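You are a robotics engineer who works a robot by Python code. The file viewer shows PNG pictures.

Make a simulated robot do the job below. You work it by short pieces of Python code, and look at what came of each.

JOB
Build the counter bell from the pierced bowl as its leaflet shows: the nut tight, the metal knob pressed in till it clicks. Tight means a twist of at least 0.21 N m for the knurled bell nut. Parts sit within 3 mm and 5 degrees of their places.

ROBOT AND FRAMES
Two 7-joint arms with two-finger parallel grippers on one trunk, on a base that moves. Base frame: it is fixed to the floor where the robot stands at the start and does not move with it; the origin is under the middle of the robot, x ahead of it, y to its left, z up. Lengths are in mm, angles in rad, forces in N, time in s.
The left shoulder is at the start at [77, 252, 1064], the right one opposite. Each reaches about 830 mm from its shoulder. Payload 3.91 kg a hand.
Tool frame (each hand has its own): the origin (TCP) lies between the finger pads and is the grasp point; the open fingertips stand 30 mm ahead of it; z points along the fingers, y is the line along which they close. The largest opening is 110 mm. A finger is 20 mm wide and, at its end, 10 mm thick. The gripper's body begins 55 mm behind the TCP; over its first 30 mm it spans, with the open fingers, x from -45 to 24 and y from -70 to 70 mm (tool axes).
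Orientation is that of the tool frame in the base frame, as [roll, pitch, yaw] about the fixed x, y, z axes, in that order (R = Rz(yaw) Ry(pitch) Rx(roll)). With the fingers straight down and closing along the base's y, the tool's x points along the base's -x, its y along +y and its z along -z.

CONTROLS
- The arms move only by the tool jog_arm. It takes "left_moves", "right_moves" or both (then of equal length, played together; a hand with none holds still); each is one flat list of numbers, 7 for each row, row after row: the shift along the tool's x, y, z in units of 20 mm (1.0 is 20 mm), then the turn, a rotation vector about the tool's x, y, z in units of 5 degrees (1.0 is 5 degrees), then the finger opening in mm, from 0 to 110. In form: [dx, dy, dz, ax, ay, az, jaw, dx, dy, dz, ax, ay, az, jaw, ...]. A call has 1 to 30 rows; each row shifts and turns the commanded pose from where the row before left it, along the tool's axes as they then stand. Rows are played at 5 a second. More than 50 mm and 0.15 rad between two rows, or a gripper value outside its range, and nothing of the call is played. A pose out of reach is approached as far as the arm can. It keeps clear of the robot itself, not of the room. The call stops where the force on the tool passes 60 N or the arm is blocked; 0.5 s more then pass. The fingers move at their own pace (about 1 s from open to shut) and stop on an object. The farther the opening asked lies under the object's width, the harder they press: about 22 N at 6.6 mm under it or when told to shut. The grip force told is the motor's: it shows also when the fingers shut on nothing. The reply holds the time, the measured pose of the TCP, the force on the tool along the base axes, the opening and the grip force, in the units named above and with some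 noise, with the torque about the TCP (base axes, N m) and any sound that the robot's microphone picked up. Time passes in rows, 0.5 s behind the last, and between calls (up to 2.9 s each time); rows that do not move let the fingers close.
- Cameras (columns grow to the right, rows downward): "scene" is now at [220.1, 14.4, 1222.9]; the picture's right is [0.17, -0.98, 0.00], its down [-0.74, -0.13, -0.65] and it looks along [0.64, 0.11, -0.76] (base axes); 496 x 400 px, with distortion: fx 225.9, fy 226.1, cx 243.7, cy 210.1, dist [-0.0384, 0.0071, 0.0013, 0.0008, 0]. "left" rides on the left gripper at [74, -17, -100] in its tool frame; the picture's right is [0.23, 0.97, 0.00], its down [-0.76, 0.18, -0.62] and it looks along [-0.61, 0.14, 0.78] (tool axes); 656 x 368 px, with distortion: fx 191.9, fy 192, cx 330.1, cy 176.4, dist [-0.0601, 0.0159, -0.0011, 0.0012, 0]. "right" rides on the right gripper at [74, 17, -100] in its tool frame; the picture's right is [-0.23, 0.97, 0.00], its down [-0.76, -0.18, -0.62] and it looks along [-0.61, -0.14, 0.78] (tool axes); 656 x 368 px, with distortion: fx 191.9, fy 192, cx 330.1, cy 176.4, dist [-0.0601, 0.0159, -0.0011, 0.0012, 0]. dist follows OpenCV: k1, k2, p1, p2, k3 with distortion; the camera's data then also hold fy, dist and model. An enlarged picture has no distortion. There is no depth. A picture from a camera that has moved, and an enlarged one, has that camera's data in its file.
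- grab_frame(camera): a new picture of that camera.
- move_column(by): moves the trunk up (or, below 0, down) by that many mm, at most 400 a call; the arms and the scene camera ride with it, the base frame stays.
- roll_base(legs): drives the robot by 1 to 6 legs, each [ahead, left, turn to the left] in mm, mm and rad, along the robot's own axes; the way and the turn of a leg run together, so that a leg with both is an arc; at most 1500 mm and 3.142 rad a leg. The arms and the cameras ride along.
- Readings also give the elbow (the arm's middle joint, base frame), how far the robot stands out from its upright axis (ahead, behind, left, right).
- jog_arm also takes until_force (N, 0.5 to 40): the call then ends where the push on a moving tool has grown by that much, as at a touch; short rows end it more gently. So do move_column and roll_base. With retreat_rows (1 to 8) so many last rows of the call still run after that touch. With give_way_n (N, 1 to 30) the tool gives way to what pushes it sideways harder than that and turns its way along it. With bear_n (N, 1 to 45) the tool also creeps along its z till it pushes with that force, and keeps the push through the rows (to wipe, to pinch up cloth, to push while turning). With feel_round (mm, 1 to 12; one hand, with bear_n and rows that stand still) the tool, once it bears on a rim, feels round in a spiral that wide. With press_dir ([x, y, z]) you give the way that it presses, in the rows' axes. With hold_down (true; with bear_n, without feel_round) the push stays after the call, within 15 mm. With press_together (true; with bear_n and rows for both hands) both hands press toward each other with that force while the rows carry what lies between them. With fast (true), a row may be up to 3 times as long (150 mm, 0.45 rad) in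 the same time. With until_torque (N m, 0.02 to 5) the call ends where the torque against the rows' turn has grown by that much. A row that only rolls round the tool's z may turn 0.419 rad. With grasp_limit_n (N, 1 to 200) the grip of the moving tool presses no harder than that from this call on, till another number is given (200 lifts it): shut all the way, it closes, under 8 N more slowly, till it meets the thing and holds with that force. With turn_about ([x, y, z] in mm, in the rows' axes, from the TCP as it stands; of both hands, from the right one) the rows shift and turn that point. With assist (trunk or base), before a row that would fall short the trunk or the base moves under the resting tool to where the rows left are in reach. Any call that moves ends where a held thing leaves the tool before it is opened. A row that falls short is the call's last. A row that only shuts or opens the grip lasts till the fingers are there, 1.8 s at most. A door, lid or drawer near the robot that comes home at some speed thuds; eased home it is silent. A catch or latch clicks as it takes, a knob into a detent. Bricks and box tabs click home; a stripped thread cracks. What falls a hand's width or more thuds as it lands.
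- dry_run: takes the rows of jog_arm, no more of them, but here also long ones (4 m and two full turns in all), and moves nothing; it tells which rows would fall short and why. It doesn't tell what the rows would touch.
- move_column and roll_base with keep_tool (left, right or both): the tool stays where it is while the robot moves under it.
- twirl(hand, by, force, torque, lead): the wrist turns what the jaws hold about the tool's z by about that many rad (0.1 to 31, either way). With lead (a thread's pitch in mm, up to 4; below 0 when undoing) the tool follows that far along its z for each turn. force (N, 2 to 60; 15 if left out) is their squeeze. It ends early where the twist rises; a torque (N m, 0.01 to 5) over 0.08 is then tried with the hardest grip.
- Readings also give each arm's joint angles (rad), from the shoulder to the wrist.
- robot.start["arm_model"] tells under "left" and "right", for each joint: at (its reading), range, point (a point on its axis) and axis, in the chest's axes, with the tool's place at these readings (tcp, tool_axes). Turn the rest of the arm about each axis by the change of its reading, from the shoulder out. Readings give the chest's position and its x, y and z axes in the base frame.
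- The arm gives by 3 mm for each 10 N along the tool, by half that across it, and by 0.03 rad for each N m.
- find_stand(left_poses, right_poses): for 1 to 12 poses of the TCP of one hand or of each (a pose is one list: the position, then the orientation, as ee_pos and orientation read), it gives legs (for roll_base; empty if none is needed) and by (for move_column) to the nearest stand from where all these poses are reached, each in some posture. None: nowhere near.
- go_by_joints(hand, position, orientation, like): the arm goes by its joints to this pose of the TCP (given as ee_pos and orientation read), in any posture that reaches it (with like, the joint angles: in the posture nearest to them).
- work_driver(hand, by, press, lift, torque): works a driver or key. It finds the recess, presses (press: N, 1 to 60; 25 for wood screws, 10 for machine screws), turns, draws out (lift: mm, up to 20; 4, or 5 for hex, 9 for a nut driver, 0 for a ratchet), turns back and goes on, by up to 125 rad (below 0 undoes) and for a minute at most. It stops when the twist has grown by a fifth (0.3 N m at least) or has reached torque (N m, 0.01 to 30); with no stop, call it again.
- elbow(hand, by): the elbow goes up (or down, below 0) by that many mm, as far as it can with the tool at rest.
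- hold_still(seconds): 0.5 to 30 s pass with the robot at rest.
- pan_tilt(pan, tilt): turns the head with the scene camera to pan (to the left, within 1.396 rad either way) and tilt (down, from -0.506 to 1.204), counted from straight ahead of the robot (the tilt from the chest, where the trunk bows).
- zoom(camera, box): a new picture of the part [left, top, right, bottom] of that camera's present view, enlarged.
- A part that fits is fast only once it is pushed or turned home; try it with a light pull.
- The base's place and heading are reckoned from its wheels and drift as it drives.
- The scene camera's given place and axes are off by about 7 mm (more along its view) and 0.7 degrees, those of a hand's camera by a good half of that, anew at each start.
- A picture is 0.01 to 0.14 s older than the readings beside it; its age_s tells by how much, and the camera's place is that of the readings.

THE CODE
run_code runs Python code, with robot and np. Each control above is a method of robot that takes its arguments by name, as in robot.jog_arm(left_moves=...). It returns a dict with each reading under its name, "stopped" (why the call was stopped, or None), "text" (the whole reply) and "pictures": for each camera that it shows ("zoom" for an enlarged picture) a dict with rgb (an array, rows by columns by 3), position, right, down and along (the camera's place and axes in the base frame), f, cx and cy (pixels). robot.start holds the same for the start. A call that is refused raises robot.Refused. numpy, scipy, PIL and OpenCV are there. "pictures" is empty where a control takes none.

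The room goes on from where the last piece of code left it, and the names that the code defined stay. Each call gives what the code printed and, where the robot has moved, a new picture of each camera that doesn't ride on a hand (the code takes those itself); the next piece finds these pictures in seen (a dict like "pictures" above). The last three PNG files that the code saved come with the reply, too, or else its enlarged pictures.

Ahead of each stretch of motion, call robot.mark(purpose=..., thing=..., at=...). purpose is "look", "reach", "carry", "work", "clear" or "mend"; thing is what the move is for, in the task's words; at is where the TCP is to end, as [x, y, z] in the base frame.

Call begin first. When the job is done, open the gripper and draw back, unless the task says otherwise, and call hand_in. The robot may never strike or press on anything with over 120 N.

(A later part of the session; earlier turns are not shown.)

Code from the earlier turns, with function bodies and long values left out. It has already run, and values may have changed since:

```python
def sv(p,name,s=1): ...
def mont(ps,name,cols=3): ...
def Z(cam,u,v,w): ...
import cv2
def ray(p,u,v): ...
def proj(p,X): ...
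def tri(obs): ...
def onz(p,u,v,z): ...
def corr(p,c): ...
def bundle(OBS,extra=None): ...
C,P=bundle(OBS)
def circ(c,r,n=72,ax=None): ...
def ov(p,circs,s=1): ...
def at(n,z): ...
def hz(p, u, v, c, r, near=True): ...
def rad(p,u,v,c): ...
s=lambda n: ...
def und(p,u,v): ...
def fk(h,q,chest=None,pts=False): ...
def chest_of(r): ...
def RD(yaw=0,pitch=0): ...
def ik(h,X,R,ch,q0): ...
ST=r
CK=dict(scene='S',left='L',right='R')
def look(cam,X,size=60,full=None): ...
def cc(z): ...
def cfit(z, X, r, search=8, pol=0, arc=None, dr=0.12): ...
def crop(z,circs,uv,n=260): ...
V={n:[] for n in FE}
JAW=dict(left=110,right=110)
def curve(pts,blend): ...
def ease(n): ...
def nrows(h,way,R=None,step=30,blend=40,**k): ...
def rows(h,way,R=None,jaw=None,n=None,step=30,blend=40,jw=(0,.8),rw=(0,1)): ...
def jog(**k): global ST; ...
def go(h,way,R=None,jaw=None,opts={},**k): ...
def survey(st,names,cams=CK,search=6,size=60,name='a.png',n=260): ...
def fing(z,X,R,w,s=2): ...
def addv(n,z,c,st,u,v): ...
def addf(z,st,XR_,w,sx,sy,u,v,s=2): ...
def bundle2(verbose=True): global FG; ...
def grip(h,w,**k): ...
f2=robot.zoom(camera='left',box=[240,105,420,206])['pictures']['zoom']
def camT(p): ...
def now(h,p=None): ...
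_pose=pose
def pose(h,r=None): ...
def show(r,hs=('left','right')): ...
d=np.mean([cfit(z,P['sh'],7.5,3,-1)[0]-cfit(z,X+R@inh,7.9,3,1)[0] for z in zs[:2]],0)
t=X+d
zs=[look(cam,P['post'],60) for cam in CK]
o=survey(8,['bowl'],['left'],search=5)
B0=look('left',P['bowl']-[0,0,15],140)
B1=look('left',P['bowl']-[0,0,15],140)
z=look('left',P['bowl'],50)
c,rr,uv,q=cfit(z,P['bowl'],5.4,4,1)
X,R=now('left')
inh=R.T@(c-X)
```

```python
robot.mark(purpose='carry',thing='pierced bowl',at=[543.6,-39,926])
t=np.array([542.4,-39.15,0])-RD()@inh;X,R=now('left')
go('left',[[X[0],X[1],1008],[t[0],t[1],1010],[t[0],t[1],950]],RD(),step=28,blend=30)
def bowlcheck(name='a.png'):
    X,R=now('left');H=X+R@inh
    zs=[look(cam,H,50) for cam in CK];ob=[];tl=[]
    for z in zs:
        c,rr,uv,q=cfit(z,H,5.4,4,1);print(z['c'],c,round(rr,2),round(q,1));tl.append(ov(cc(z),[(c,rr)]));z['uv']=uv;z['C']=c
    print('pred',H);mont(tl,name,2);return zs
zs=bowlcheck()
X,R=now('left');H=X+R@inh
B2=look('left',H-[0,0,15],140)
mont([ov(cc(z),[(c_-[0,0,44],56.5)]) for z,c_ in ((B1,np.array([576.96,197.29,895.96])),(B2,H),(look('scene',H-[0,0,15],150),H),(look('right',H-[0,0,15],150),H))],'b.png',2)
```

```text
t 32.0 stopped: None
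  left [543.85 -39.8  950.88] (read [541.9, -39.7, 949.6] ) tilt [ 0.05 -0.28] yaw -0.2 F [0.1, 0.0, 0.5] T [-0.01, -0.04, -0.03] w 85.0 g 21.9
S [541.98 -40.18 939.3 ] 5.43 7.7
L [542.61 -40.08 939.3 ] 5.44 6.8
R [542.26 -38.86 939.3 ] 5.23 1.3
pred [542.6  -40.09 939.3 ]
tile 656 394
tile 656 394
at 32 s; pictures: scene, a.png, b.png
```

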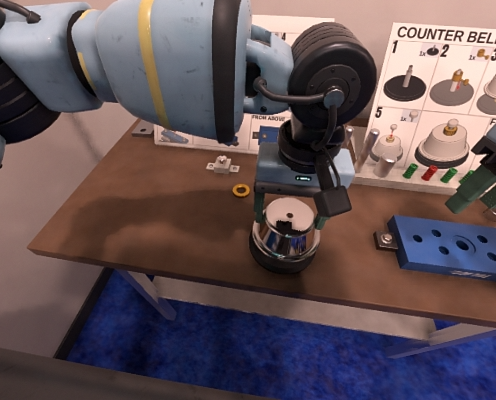

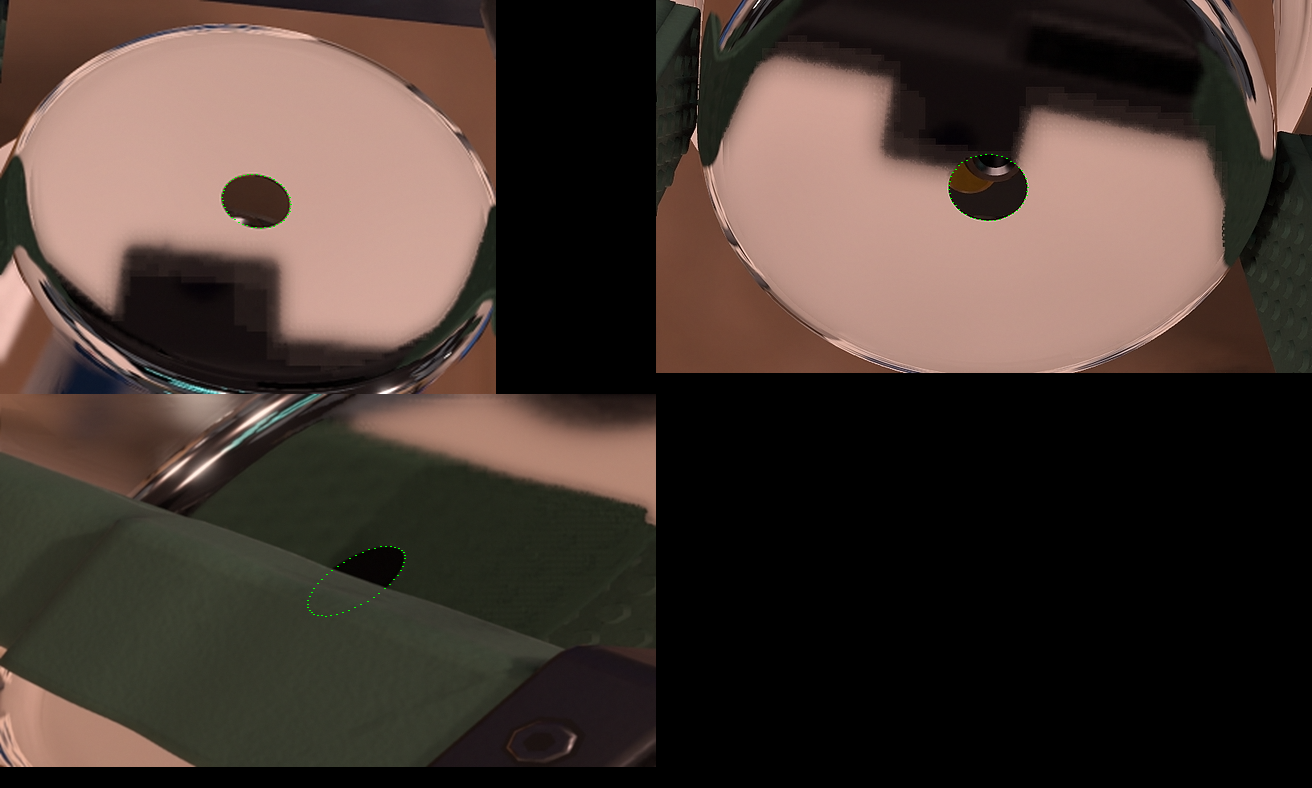

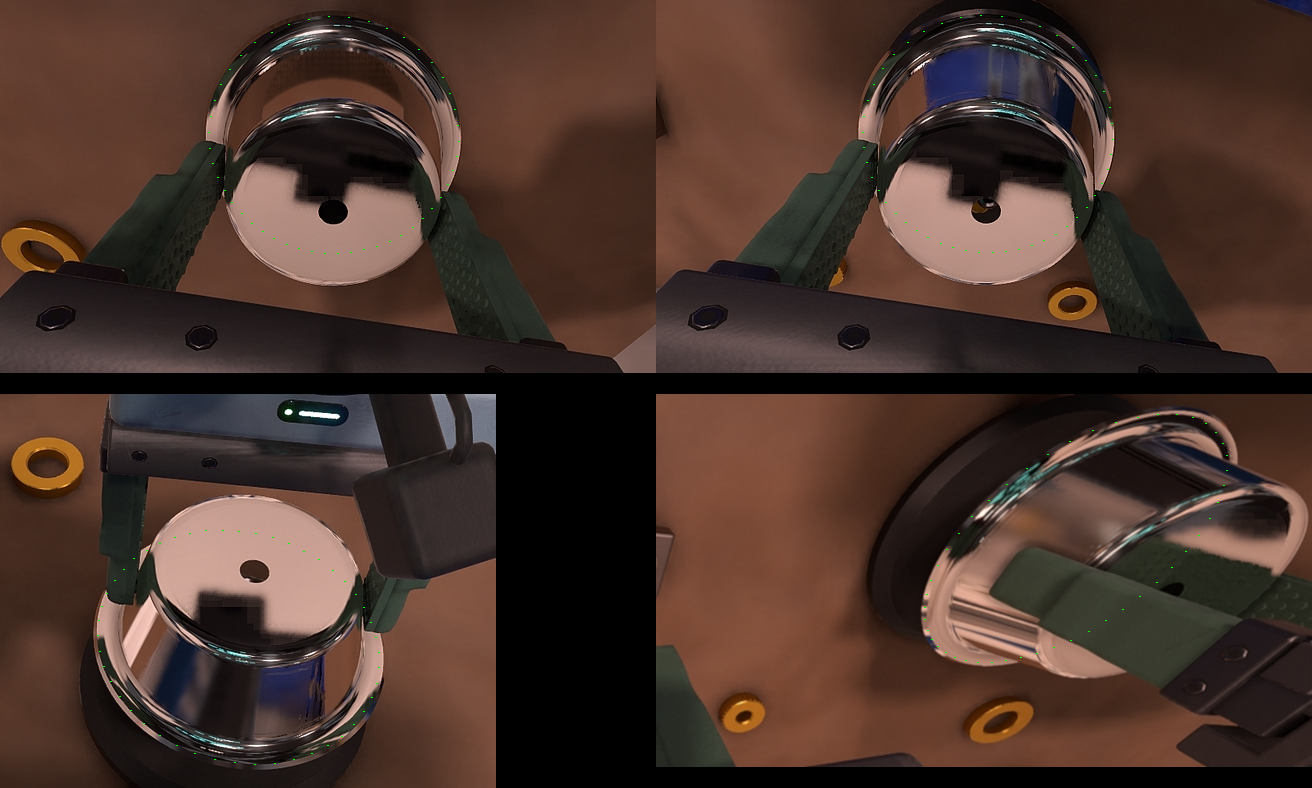

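```python
X,R=now('left')
go('left',[X+[0.1,0.95,-7.8]],step=6)
zs=bowlcheck()
tl=[]
for z in zs[:2]:
    c,rr,uv,q=cfit(z,P['post'],2.65,2,1);print(z['c'],'post',c,rr,q,'d',c-z['C']);t_=crop(z,[(c,rr),(z['C'],5.43)],uv,140)['rgb'];tl.append({'rgb':cv2.resize(t_,None,fx=3,fy=3)})
mont(tl,'a.png')
```

```text
t 32.7 stopped: None
  left [542.86 -38.97 942.29] (read [541.1, -39.0, 941.4] ) tilt [ 0.04 -0.2 ] yaw -0.3 F [-0.1, -0.1, -0.2] T [0.03, -0.02, 0.01] w 85.0 g 21.3
S [542.07 -39.63 930.71] 5.48 7.6
L [541.51 -39.28 930.71] 5.5 6.2
R [542.77 -38.22 930.71] 6.05 0.8
pred [541.61 -39.25 930.71]
tile 656 394
S post [542.54 -39.22 928.44] 2.6340038572946662 6.789378736979547 d [ 0.47  0.41 -2.28]
L post [542.1  -38.99 928.44] 2.673016602311715 5.981679127455786 d [ 0.59  0.29 -2.28]
tile 420 420
at 33 s; pictures: scene, a.png
```

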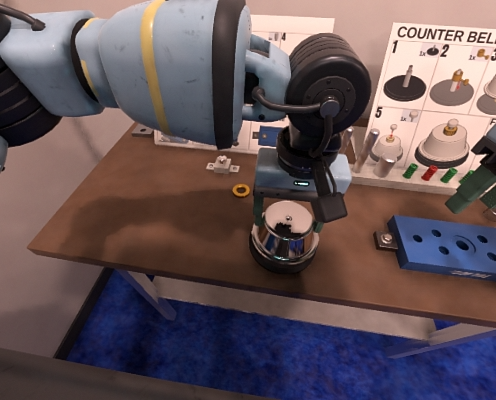

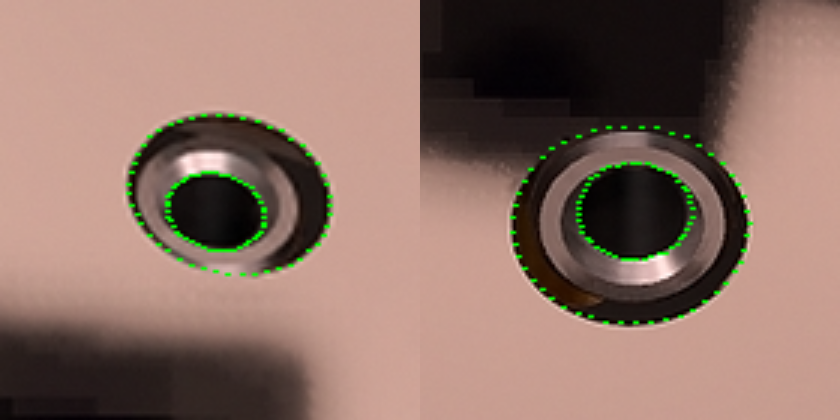

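```python
X,R=now('left')
go('left',[X+[0.5,0.3,-1.5],X+[0.5,0.3,-20]],step=4,blend=1,opts=dict(until_force=4))
X,R=now('left');H=X+R@inh;print(H)
mont([look(cam,H-[0,0,5],s_) for cam,s_ in (('scene',70),('left',60),('right',150))],'a.png',2)
```

```text
t 34.8 stopped: stopped in row 8 (left hand): the force on the tool changed by as much as was asked; the commanded pose now lies on the row's line, as far along as the tool got
  left [544.76 -39.61 927.63] (read [542.1, -39.3, 927.0] ) tilt [ 0.17 -0.31] yaw -0.2 F [-0.2, 0.4, 0.3] T [-0.01, -0.01, 0.05] w 85.0 g 21.2
  > stopped in row 8 (left hand): the force on the tool changed by as much as was asked; the commanded pose now lies on the row's line, as far along as the tool got
[543.54 -39.91 916.05]
tile 656 394
at 35 s; pictures: scene, a.png
```

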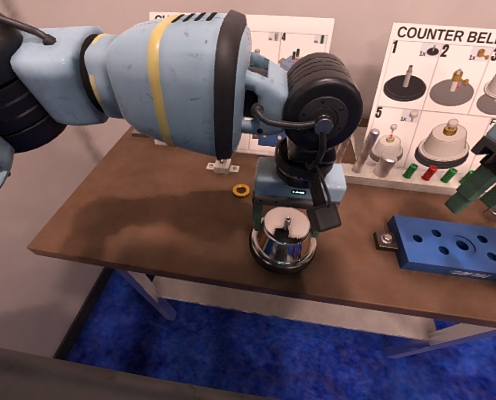

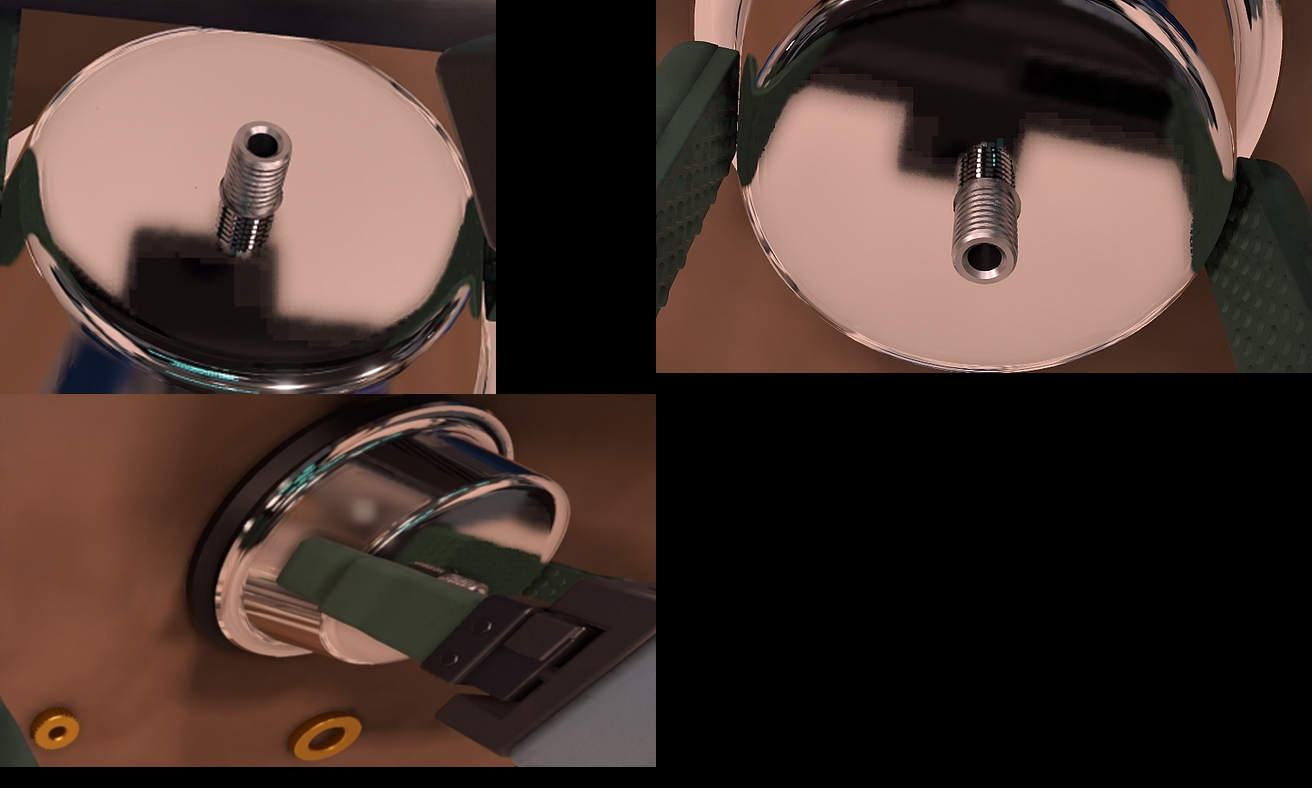

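```python
X,R=now('left')
z=look('right',X+[10,0,60],200);im=np.asarray(z['rgb']).astype('uint8').copy()
for x_ in (-45,-65):
    for z_ in (-55,-85,-110):
        for y_ in (-70,0):
            u,v=proj(cc(z),X+R@[x_,y_,z_]);cv2.circle(im,(int(u),int(v)),2,(0,255,0) if x_==-45 else (255,0,0),-1)
sv({'rgb':im},'c.png')
robot.mark(purpose='clear',thing='pierced bowl',at=[610,175,1005])
grip('left',102)
go('left',[[X[0],X[1],1000],[610,175,1005]],RD(-.3),46,step=34,blend=30,jw=(.4,.95),rw=(.25,1))
o=survey(9,['post','nut'],search=5)
H=P['post']-[0,0,13.2]
mont([o['left']]+[ov(cc(z),[(H-[0,0,44],56.5),(H,35)]) for z in [look(cam,H-[0,0,18],140) for cam in CK]],'b.png',2)
```

```text
t 35.3 stopped: None
  left [544.75 -39.61 927.62] (read [542.0, -39.3, 926.9] ) tilt [ 0.16 -0.3 ] yaw -0.2 F [0.2, -0.2, -0.3] T [-0.01, 0.01, -0.01] w 102.0 g 0.0
  > left_mean force: [0.38, -0.15, 0.09]
  > right_mean force: [-0.05, 0.1, 0.23]
t 38.1 stopped: None
  left [ 609.49  176.17 1005.17] (read [607.6, 176.5, 1004.4] ) tilt [-0.32  0.01] yaw -16.8 F [-0.1, 0.6, -0.2] T [-0.01, 0.02, 0.0] w 46.2 g 0.1
post scene [542.52 -39.15 928.44] 2.63 7.1
nut scene [ 669.73 -133.06  860.96] 5.28 5.1
post left [543.27 -39.03 928.44] 2.51 7.4
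nut left [ 670.6  -133.    860.96] 5.19 5.2
post right [543.19 -37.79 928.44] 2.46 6.0
nut right [ 670.77 -132.3   860.96] 5.32 4.4
tile 260 260
tile 656 394
at 38 s; pictures: scene, c.png, a.png, b.png
```

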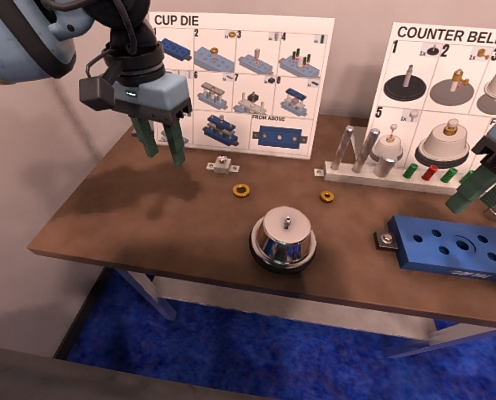

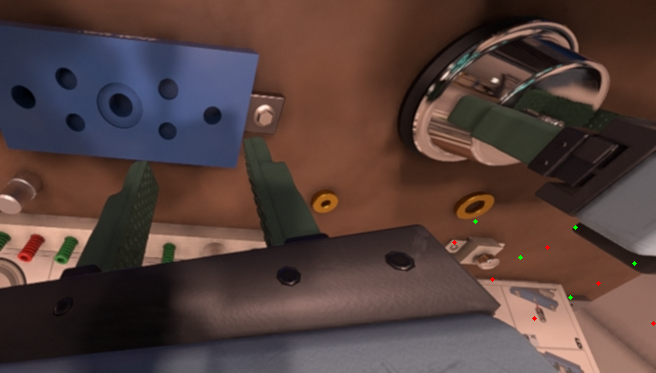

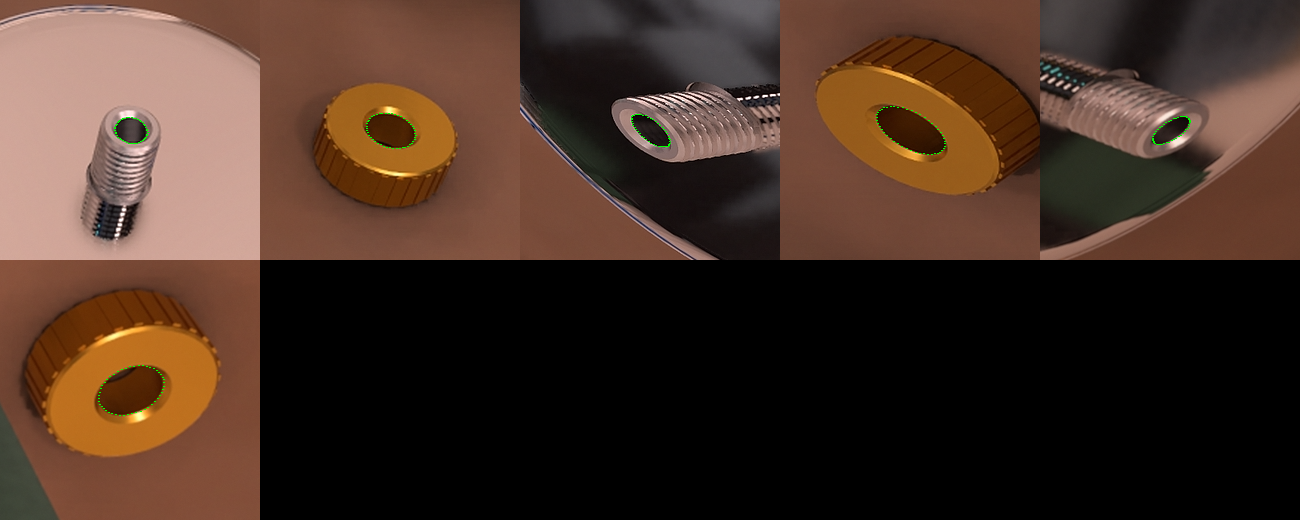

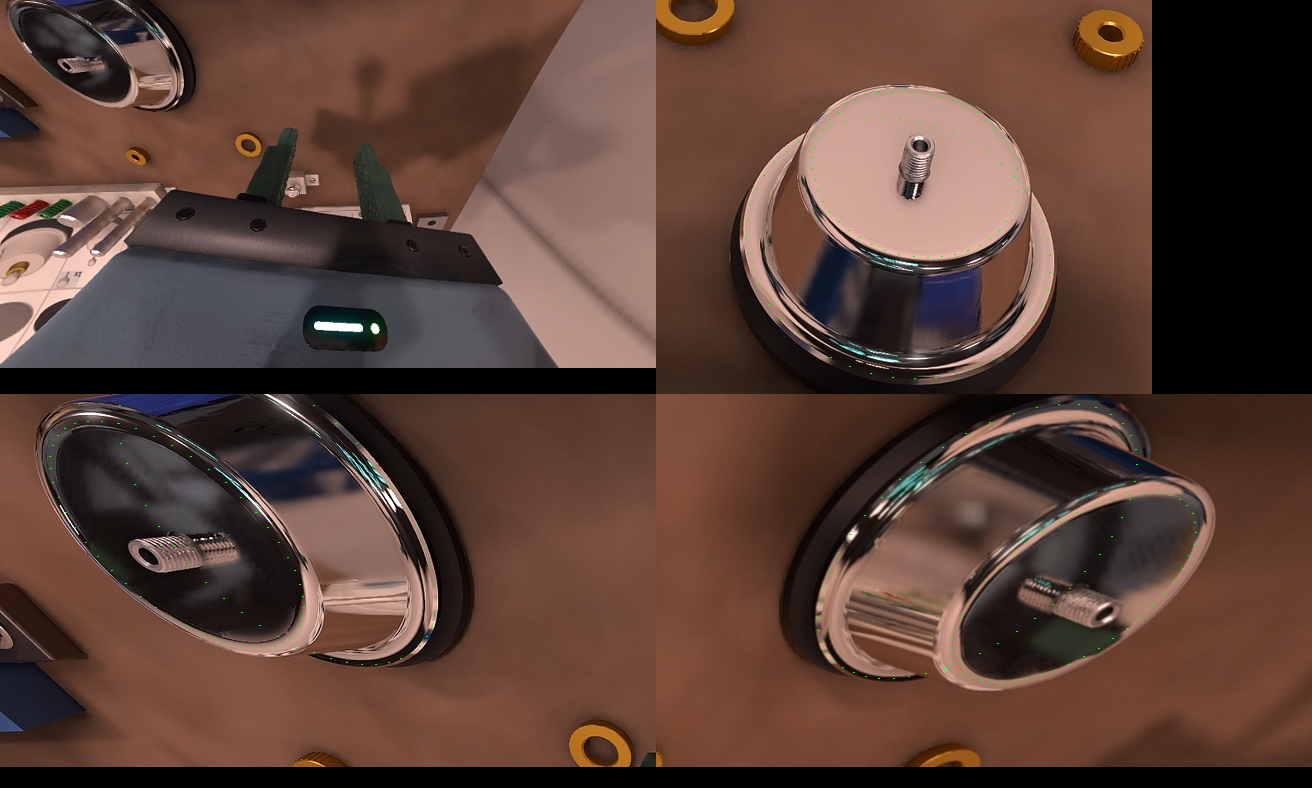

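```python
bundle2(False)
n=P['nut']
robot.mark(purpose='reach',thing='knurled bell nut',at=[n[0],n[1],883.5])
m=rows('right',[[n[0]-3,n[1],990],[n[0],n[1],912]],RD(),48,step=30,blend=45)
print(robot.dry_run(right_moves=m)['text']);jog(right_moves=m)
o=survey(10,['nut'],search=5);mont([o['left'],o['right']],'b.png')
```

```text
cost 33.023629919733196 441 shift [-0.14  0.19 -0.  ] fing [-0.06  0.38  0.11]
S [5.58 2.66 0.24] [-0.73 -0.21 -0.69]
L [1.58 0.58 0.4 ] [-0.09  0.15  0.11]
R [2.19 1.38 4.12] [ 0.08  0.17 -0.21]
clap [704.68 289.52 869.84] [0.54 0.37 0.78]
nut [ 669.88 -132.96  860.97] [0.43 0.24 0.64]
post [542.72 -39.1  928.5 ] [0.34 0.22 0.61]
bowl [576.47 196.31 895.97] [0.39 0.26 0.69]
ring [664.17  54.76 857.9 ] [0.86 0.28 0.99]
knob [740.46 111.36 881.97] [1.26 0.4  1.13]
scr1 [739.49 141.22 856.69] [0.6  0.28 0.77]
scr2 [737.53  81.05 857.1 ] [0.58 0.26 0.75]
clap2 [735.28 348.94 870.05] [0.78 0.41 1.18]
sh [542.73 -39.09 913.29] [0.34 0.22 0.62]
every row is in reach
t 41.1 stopped: None
  right [ 669.24 -134.4   909.95] (read [667.9, -133.2, 909.6] ) tilt [-0.24 -0.2 ] yaw 0.2 F [0.4, -0.6, 0.7] T [-0.01, 0.02, 0.01] w 47.6 g 0.1
nut scene [ 669.78 -133.06  860.97] 5.3 4.8
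nut left [ 670.28 -133.2   860.97] 4.97 2.2
nut right [ 670.1  -133.78  860.97] 5.52 3.9
tile 260 260
tile 656 368
at 41 s; pictures: scene, a.png, b.png
```

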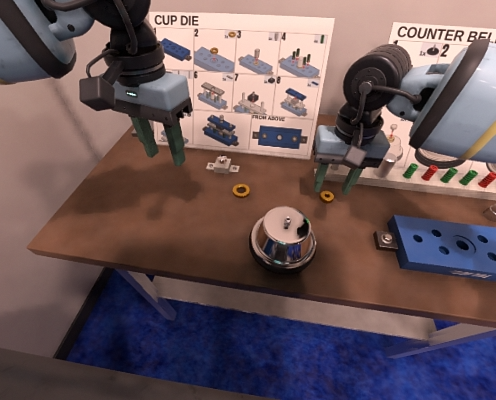

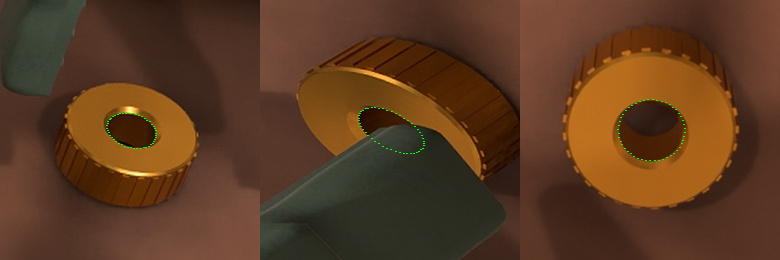

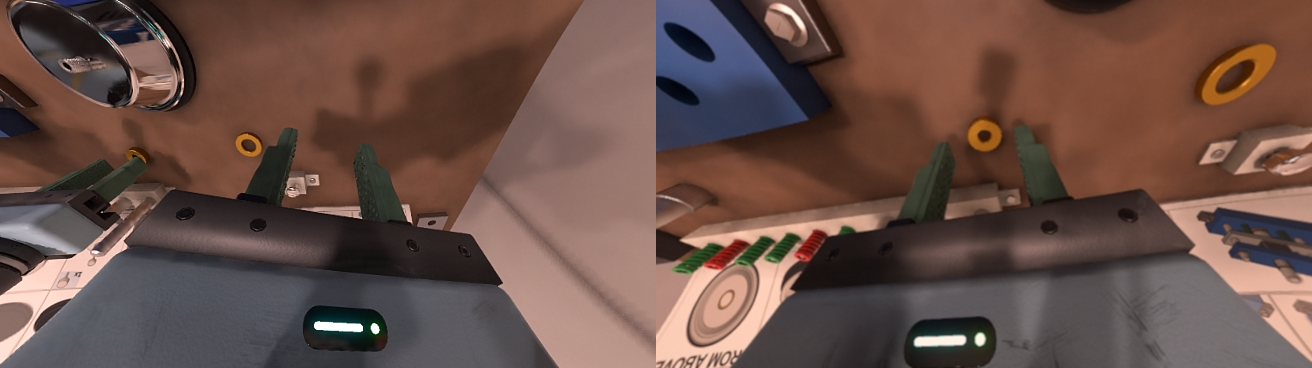

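```python
V['nut']=[z for z in V['nut'] if z['q']>3]
go('right',[[670.0,-133.6,884]],RD(),42,step=13)
o=survey(11,['nut'],['right'],search=5);z=o['right','nut'];c=onz(cc(z),*z['uv'],P['nut'][2]);X,R=now('right');print(R.T@(c-X))
if z['q']>2.5 and abs((c-X)[0])<1.0 and abs((c-X)[1])<2.5 and X[2]<885.5:
    grip('right',0,grasp_limit_n=20)
    z=look('right',P['nut'],50);c,rr,uv,q=cfit(z,P['nut'],5.4,4,1);X,R=now('right');inh=R.T@(c-X);print(c,rr,inh);Rg=R;N1=z
mont([look(cam,P['nut'],60) for cam in CK],'b.png',2)
```

```text
t 42.1 stopped: None
  right [ 669.18 -131.4   884.32] (read [668.1, -132.1, 883.1] ) tilt [ 0.3  -0.12] yaw -0.1 F [0.3, -0.1, 0.8] T [0.01, 0.0, 0.02] w 42.1 g 0.0
nut right [ 670.04 -132.11  860.97] 5.45 3.6
tile 260 260
[-0.75 -0.67 23.35]
t 42.9 stopped: None
  right [ 669.03 -132.39  882.74] (read [668.7, -132.4, 883.3] ) tilt [0.2  0.41] yaw -0.1 F [1.0, 0.0, -0.6] T [0.03, -0.02, 0.0] w 26.9 g 22.2
  > left_mean force: [0.24, -0.09, -0.22]
  > right_mean force: [-0.32, -0.03, -0.03]
[ 668.76 -131.79  860.97] 5.397420805168432 [ 0.35  0.45 21.77]
tile 656 394
at 43 s; pictures: scene, a.png, b.png
```

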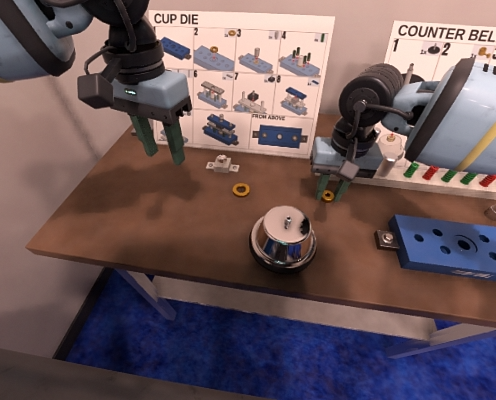

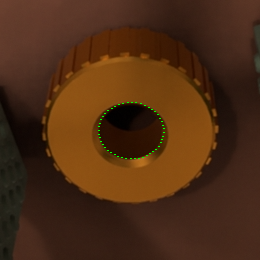

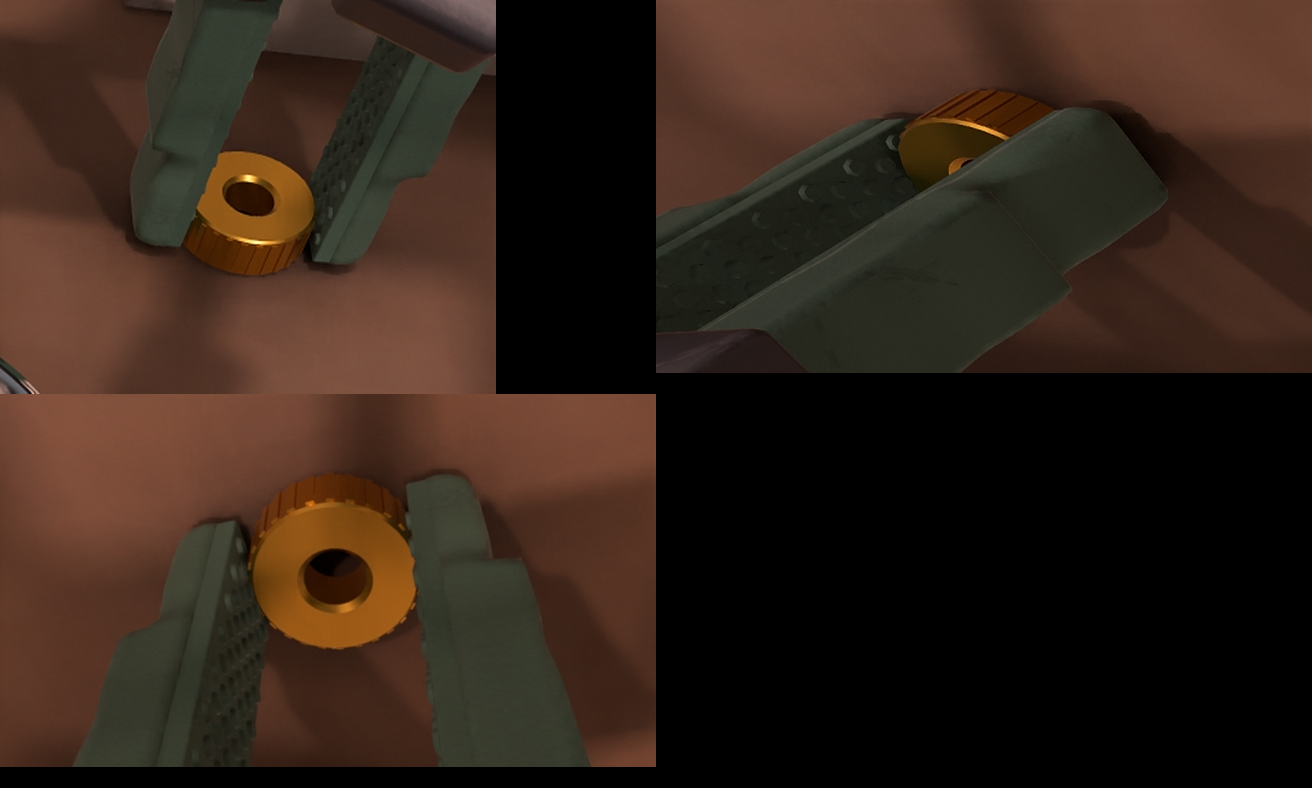

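```python
robot.mark(purpose='carry',thing='knurled bell nut',at=[543,-39.4,960])
X,R=now('right');Rn=RD(0.0);t=P['post']-Rn@inh
go('right',[[X[0],X[1],980],[t[0],t[1],992],[t[0],t[1],972]],Rn,step=28,blend=45)
def nutcheck(name='a.png'):
    X,R=now('right');H=X+R@inh
    zs=[look(cam,H-[0,0,8],55) for cam in CK];tl=[]
    for z in zs:
        c,rr,uv,q=cfit(z,H,5.35,3,1);c2,r2,uv2,q2=cfit(z,P['post'],2.62,2,1);print(z['c'],'nut',c,round(rr,2),round(q,1),'post',c2,round(q2,1));z['uv']=uv;z['C']=c
        tl.append(ov(cc(z),[(H,5.35),(H,14),(H-[0,0,8.6],14),(P['post'],4.9),(P['post']-[0,0,13],5.4)]))
    print('pred',H);mont(tl,name,2);return zs
zs=nutcheck()
```

```text
t 45.8 stopped: None
  right [542.7  -38.31 974.43] (read [542.6, -37.9, 973.0] ) tilt [-0.17 -0.16] yaw -0.0 F [-0.6, -0.9, -1.2] T [0.01, 0.01, 0.02] w 26.9 g 21.8
S nut [545.55 -38.58 952.66] 5.29 1.3 post [541.74 -40.11 928.5 ] 2.7
L nut [546.81 -35.52 952.66] 5.33 0.2 post [540.5 -36.3 928.5] 1.2
R nut [544.17 -38.17 952.66] 5.65 0.9 post [538.78 -38.23 928.5 ] 1.5
pred [542.29 -37.93 952.66]
tile 656 394
at 46 s; pictures: scene, a.png
```

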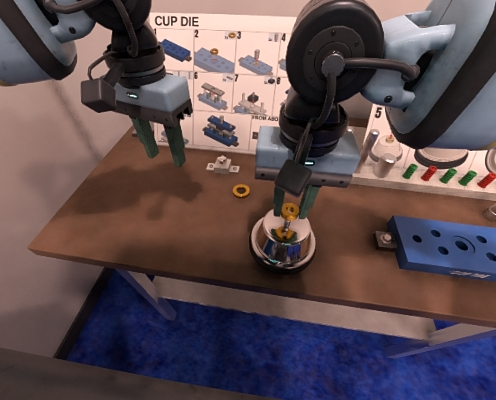

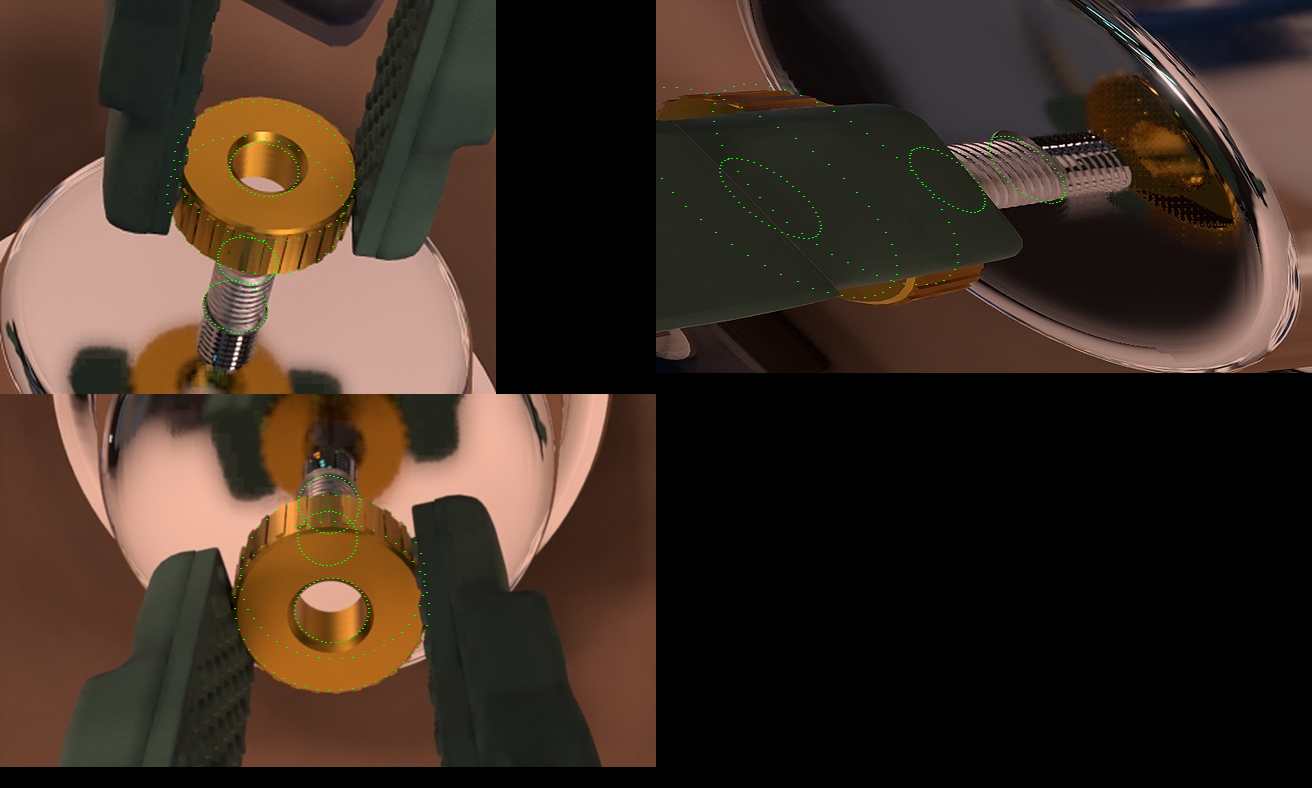

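```python
X,R=now('right');H=X+R@inh
for z in (zs[0],zs[2]): print(z['c'],cfit(z,H,5.35,2,-1),cfit(z,H+[0,0,.7],6.6,2,1))
# left camera: silhouette edges of nut and stud give x
def side(z,u,v,c):
    o,d=ray(cc(z),u,v);n=np.array([-d[1],d[0]]);n/=np.linalg.norm(n);return (o[:2]-c[:2])@n,n
for nm,u,v in (('nut',760-656,90),('nut',940-656,298),('stud',975-656,141),('stud',1020-656,207)): print(nm,side(zs[1],u,v,P['post']))
sv(zs[1],'a.png',2)
```

```text
S (array([543.05, -38.29, 952.66]), np.float64(5.146796091269238), array([265.6 , 165.65]), np.float64(2.6813522632961284)) (array([543.1 , -38.41, 953.36]), np.float64(6.308109923458243), array([267.09, 162.64]), np.float64(2.4588422798507086))
R (array([542.54, -38.1 , 952.66]), np.float64(5.24506566296362), array([330.25, 218.5 ]), np.float64(4.614749813257608)) (array([542.68, -38.13, 953.36]), np.float64(6.253713009094305), array([330.2 , 221.87]), np.float64(3.16082837330012))
nut (np.float64(-13.632112375047226), array([ 1.  , -0.03]))
nut (np.float64(15.825284783001997), array([0.99, 0.1 ]))
stud (np.float64(-4.991362288824555), array([1.  , 0.01]))
stud (np.float64(5.257982101221494), array([1.  , 0.06]))
at 46 s; pictures: a.png
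```

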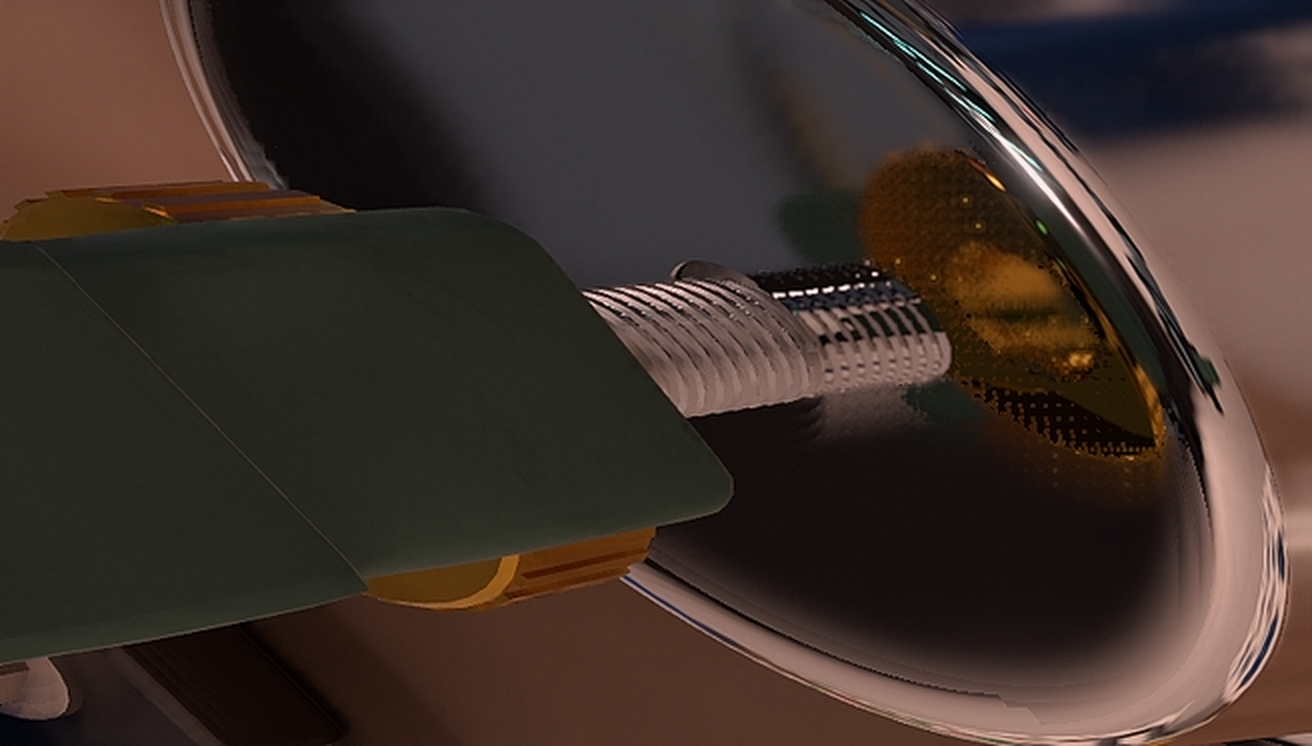

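```python
X,R=now('right')
go('right',[X+[-.7,-.8,-6],X+[-.7,-.8,-19]],RD(),step=4,blend=2,opts=dict(until_force=3))
zs=nutcheck()
X,R=now('right');H=X+R@inh
for z in (zs[0],zs[2]): print(z['c'],cfit(z,H+[0,0,.7],6.3,2,1))
```

```text
t 47.6 stopped: stopped in row 6 (right hand): the force on the tool changed by as much as was asked; the commanded pose now lies on the row's line, as far along as the tool got
  right [543.42 -40.32 961.06] (read [542.0, -38.7, 961.1] ) tilt [-0.15 -0.18] yaw -0.1 F [0.9, 0.1, -0.7] T [-0.01, -0.01, -0.02] w 26.9 g 22.0
  > stopped in row 6 (right hand): the force on the tool changed by as much as was asked; the commanded pose now lies on the row's line, as far along as the tool got
S nut [546.01 -39.2  939.29] 5.24 1.9 post [541.86 -43.55 928.5 ] 1.2
L nut [541.32 -41.2  939.29] 5.35 0.1 post [542.45 -41.33 928.5 ] 0.0
R nut [543.31 -39.28 939.29] 5.15 2.4 post [545.17 -41.07 928.5 ] 3.0
pred [543.02 -39.94 939.29]
tile 656 394
S (array([543.76, -39.06, 939.99]), np.float64(6.255847604321481), array([257.4 , 164.21]), np.float64(2.818367339330699))
R (array([543.61, -40.15, 939.99]), np.float64(6.195705115203457), array([330.49, 223.07]), np.float64(3.30058464240906))
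at 48 s; pictures: scene, a.png
```

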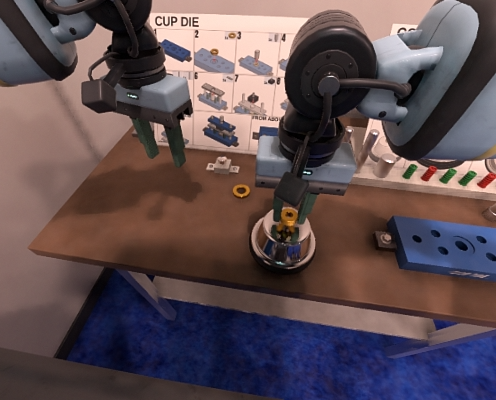

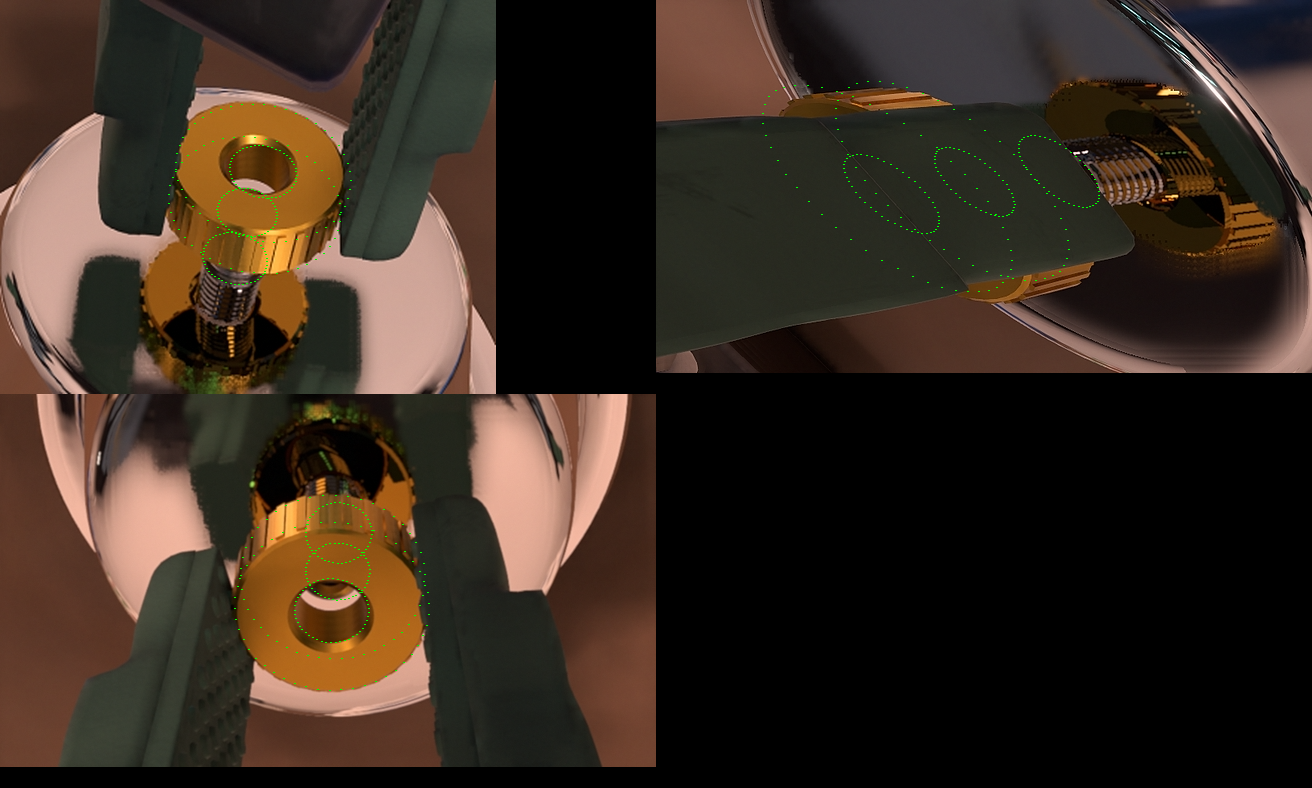

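```python
for nm,u,v in (('nut',880-656,89),('nut',1040-656,298),('stud',1085-656,137),('stud',1120-656,206)): print(nm,side(zs[1],u,v,P['post']))
jog(right_moves=[0.055,0,0,0,0,0,0]+[0,0,0,0,0,0,0]*5,bear_n=4)
zs=nutcheck()
X,R=now('right');H=X+R@inh
for z in (zs[0],zs[2]): print(z['c'],cfit(z,H+[0,0,.7],6.3,2,1))
print(ST['text'])
```

```text
nut (np.float64(-12.70812230173102), array([ 1.  , -0.03]))
nut (np.float64(16.69031697728154), array([0.99, 0.11]))
stud (np.float64(-4.464254778258106), array([1.  , 0.01]))
stud (np.float64(6.036293159501596), array([1.  , 0.06]))
t 48.9 stopped: None
  right [543.39 -40.67 953.83] (read [540.8, -38.7, 953.1] ) tilt [-0.15 -0.09] yaw -0.2 F [-0.1, -0.4, 5.0] T [-0.04, 0.07, -0.01] w 26.9 g 21.5
  > left_mean force: [0.1, -0.09, 0.25]
  > right_mean force: [-0.12, 0.29, 0.07]
S nut [542.01 -39.33 932.06] 5.46 3.1 post [542.34 -39.43 928.5 ] 5.4
L nut [545.4  -38.64 932.06] 5.38 0.1 post [544.81 -38.08 928.5 ] 0.1
R nut [542.82 -40.31 932.06] 5.44 2.5 post [543.11 -40.48 928.5 ] 5.1
pred [542.98 -40.26 932.06]
tile 656 394
S (array([542.49, -39.44, 932.76]), np.float64(6.276803890187654), array([256.77, 177.41]), np.float64(3.198989652464936))
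R (array([543.31, -40.5 , 932.76]), np.float64(6.23668105857565), array([329.83, 221.54]), np.float64(2.882556611649691))
time_s: 48.9
left_ee_pos: [606.6, 176.1, 1004.9]
left_orientation: [-3.138, -0.006, 2.849]
left_wrist_force: [0.4, 0.3, 0.2]
left_mean force: [0.1, -0.09, 0.25]
left_torque: [-0.03, 0.0, -0.06]
left_grip_width: 46.2
left_grasp_force: 0.1
left_joint angles: [2.402, 0.658, -1.553, 1.738, -1.321, 1.717, -2.337]
left_elbow: [441.2, 433.9, 1141.0]
right_ee_pos: [540.8, -38.7, 953.1]
right_orientation: [-3.14, -0.003, 3.139]
right_wrist_force: [-0.1, -0.4, 5.0]
right_mean force: [-0.12, 0.29, 0.07]
right_torque: [-0.04, 0.07, -0.01]
right_grip_width: 26.9
right_grasp_force: 21.5
right_joint angles: [2.318, 0.368, -1.553, 1.862, -1.375, 1.604, -1.637]
right_elbow: [490.5, -345.2, 1127.6]
right joints allow a turn about the tool's z of: [4.887, -1.396]
trunk travel left (down, up): [-329.0, 185.0]
robot x, y, heading: [95.9, -2.9, 0.0]
stands out: [560.0, 311.0, 498.0, 399.0]
chest position: [157.4, 0.9, 1078.2]
chest axes: [[0.8486, 0.0015, -0.529], [-0.0018, 1.0, 0.0], [0.529, 0.0009, 0.8486]]
head pan, tilt: [0.12, 0.878]
at 49 s; pictures: scene, a.png
```

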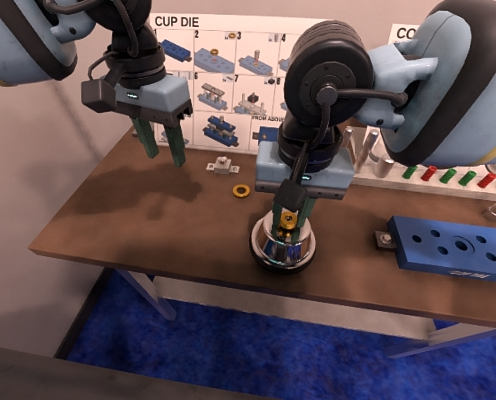

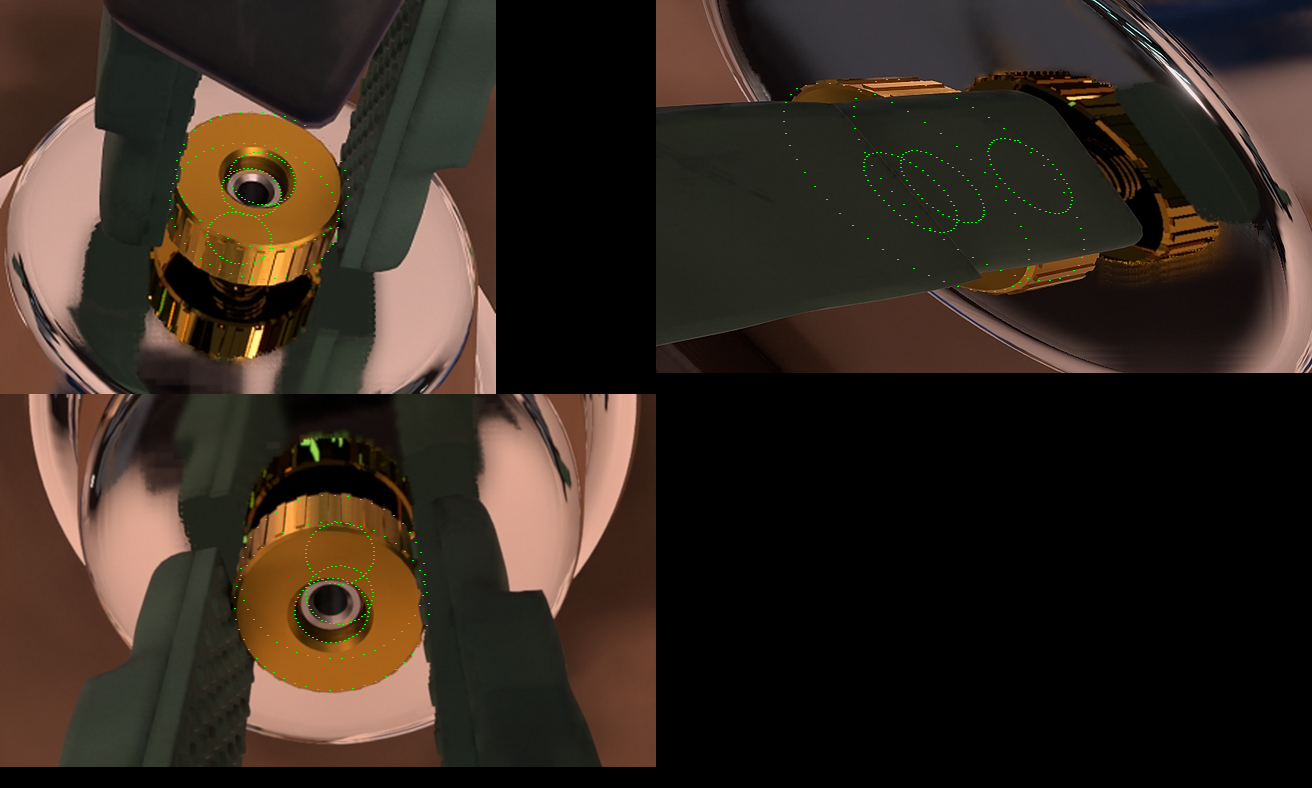

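```python
robot.mark(purpose='work',thing='knurled bell nut',at=[543,-39.5,947])
r=robot.twirl(hand='right',by=9.4,force=15,torque=0.3,lead=1.5);ST=r;show(r,['right']);print(r['right_joint angles']);JAW['right']=r['right_grip_width']
def nutz():
    zs=[look(cam,P['post']-[0,0,4],55) for cam in CK]
    for z in (zs[0],zs[2]):
        c2,r2,uv2,q2=cfit(z,P['post'],2.62,2,1);print(z['c'],'post',c2,round(q2,1))
    mont(zs+[look('left',P['post']-[0,0,40],150)],'a.png',2);return zs
zs=nutz()
```

```text
t 67.9 stopped: None
  right [542.68 -41.04 951.88] (read [541.9, -39.6, 951.3] ) tilt [ 0.14 -0.17] yaw -179.1 F [0.3, -0.1, 0.5] T [0.02, 0.04, 0.0] w 42.4 g 0.1
  > left_mean force: [0.06, 0.13, -0.22]
  > right_mean force: [0.31, -0.04, 0.01]
  > fingers rolled: 9.407
  > strokes: 4
[2.196, 0.358, -1.424, 1.862, -1.461, 1.717, 1.504]
S post [542.38 -39.57 928.5 ] 7.0
R post [543.5 -41.4 928.5] 5.9
tile 656 394
at 68 s; pictures: scene, a.png
```

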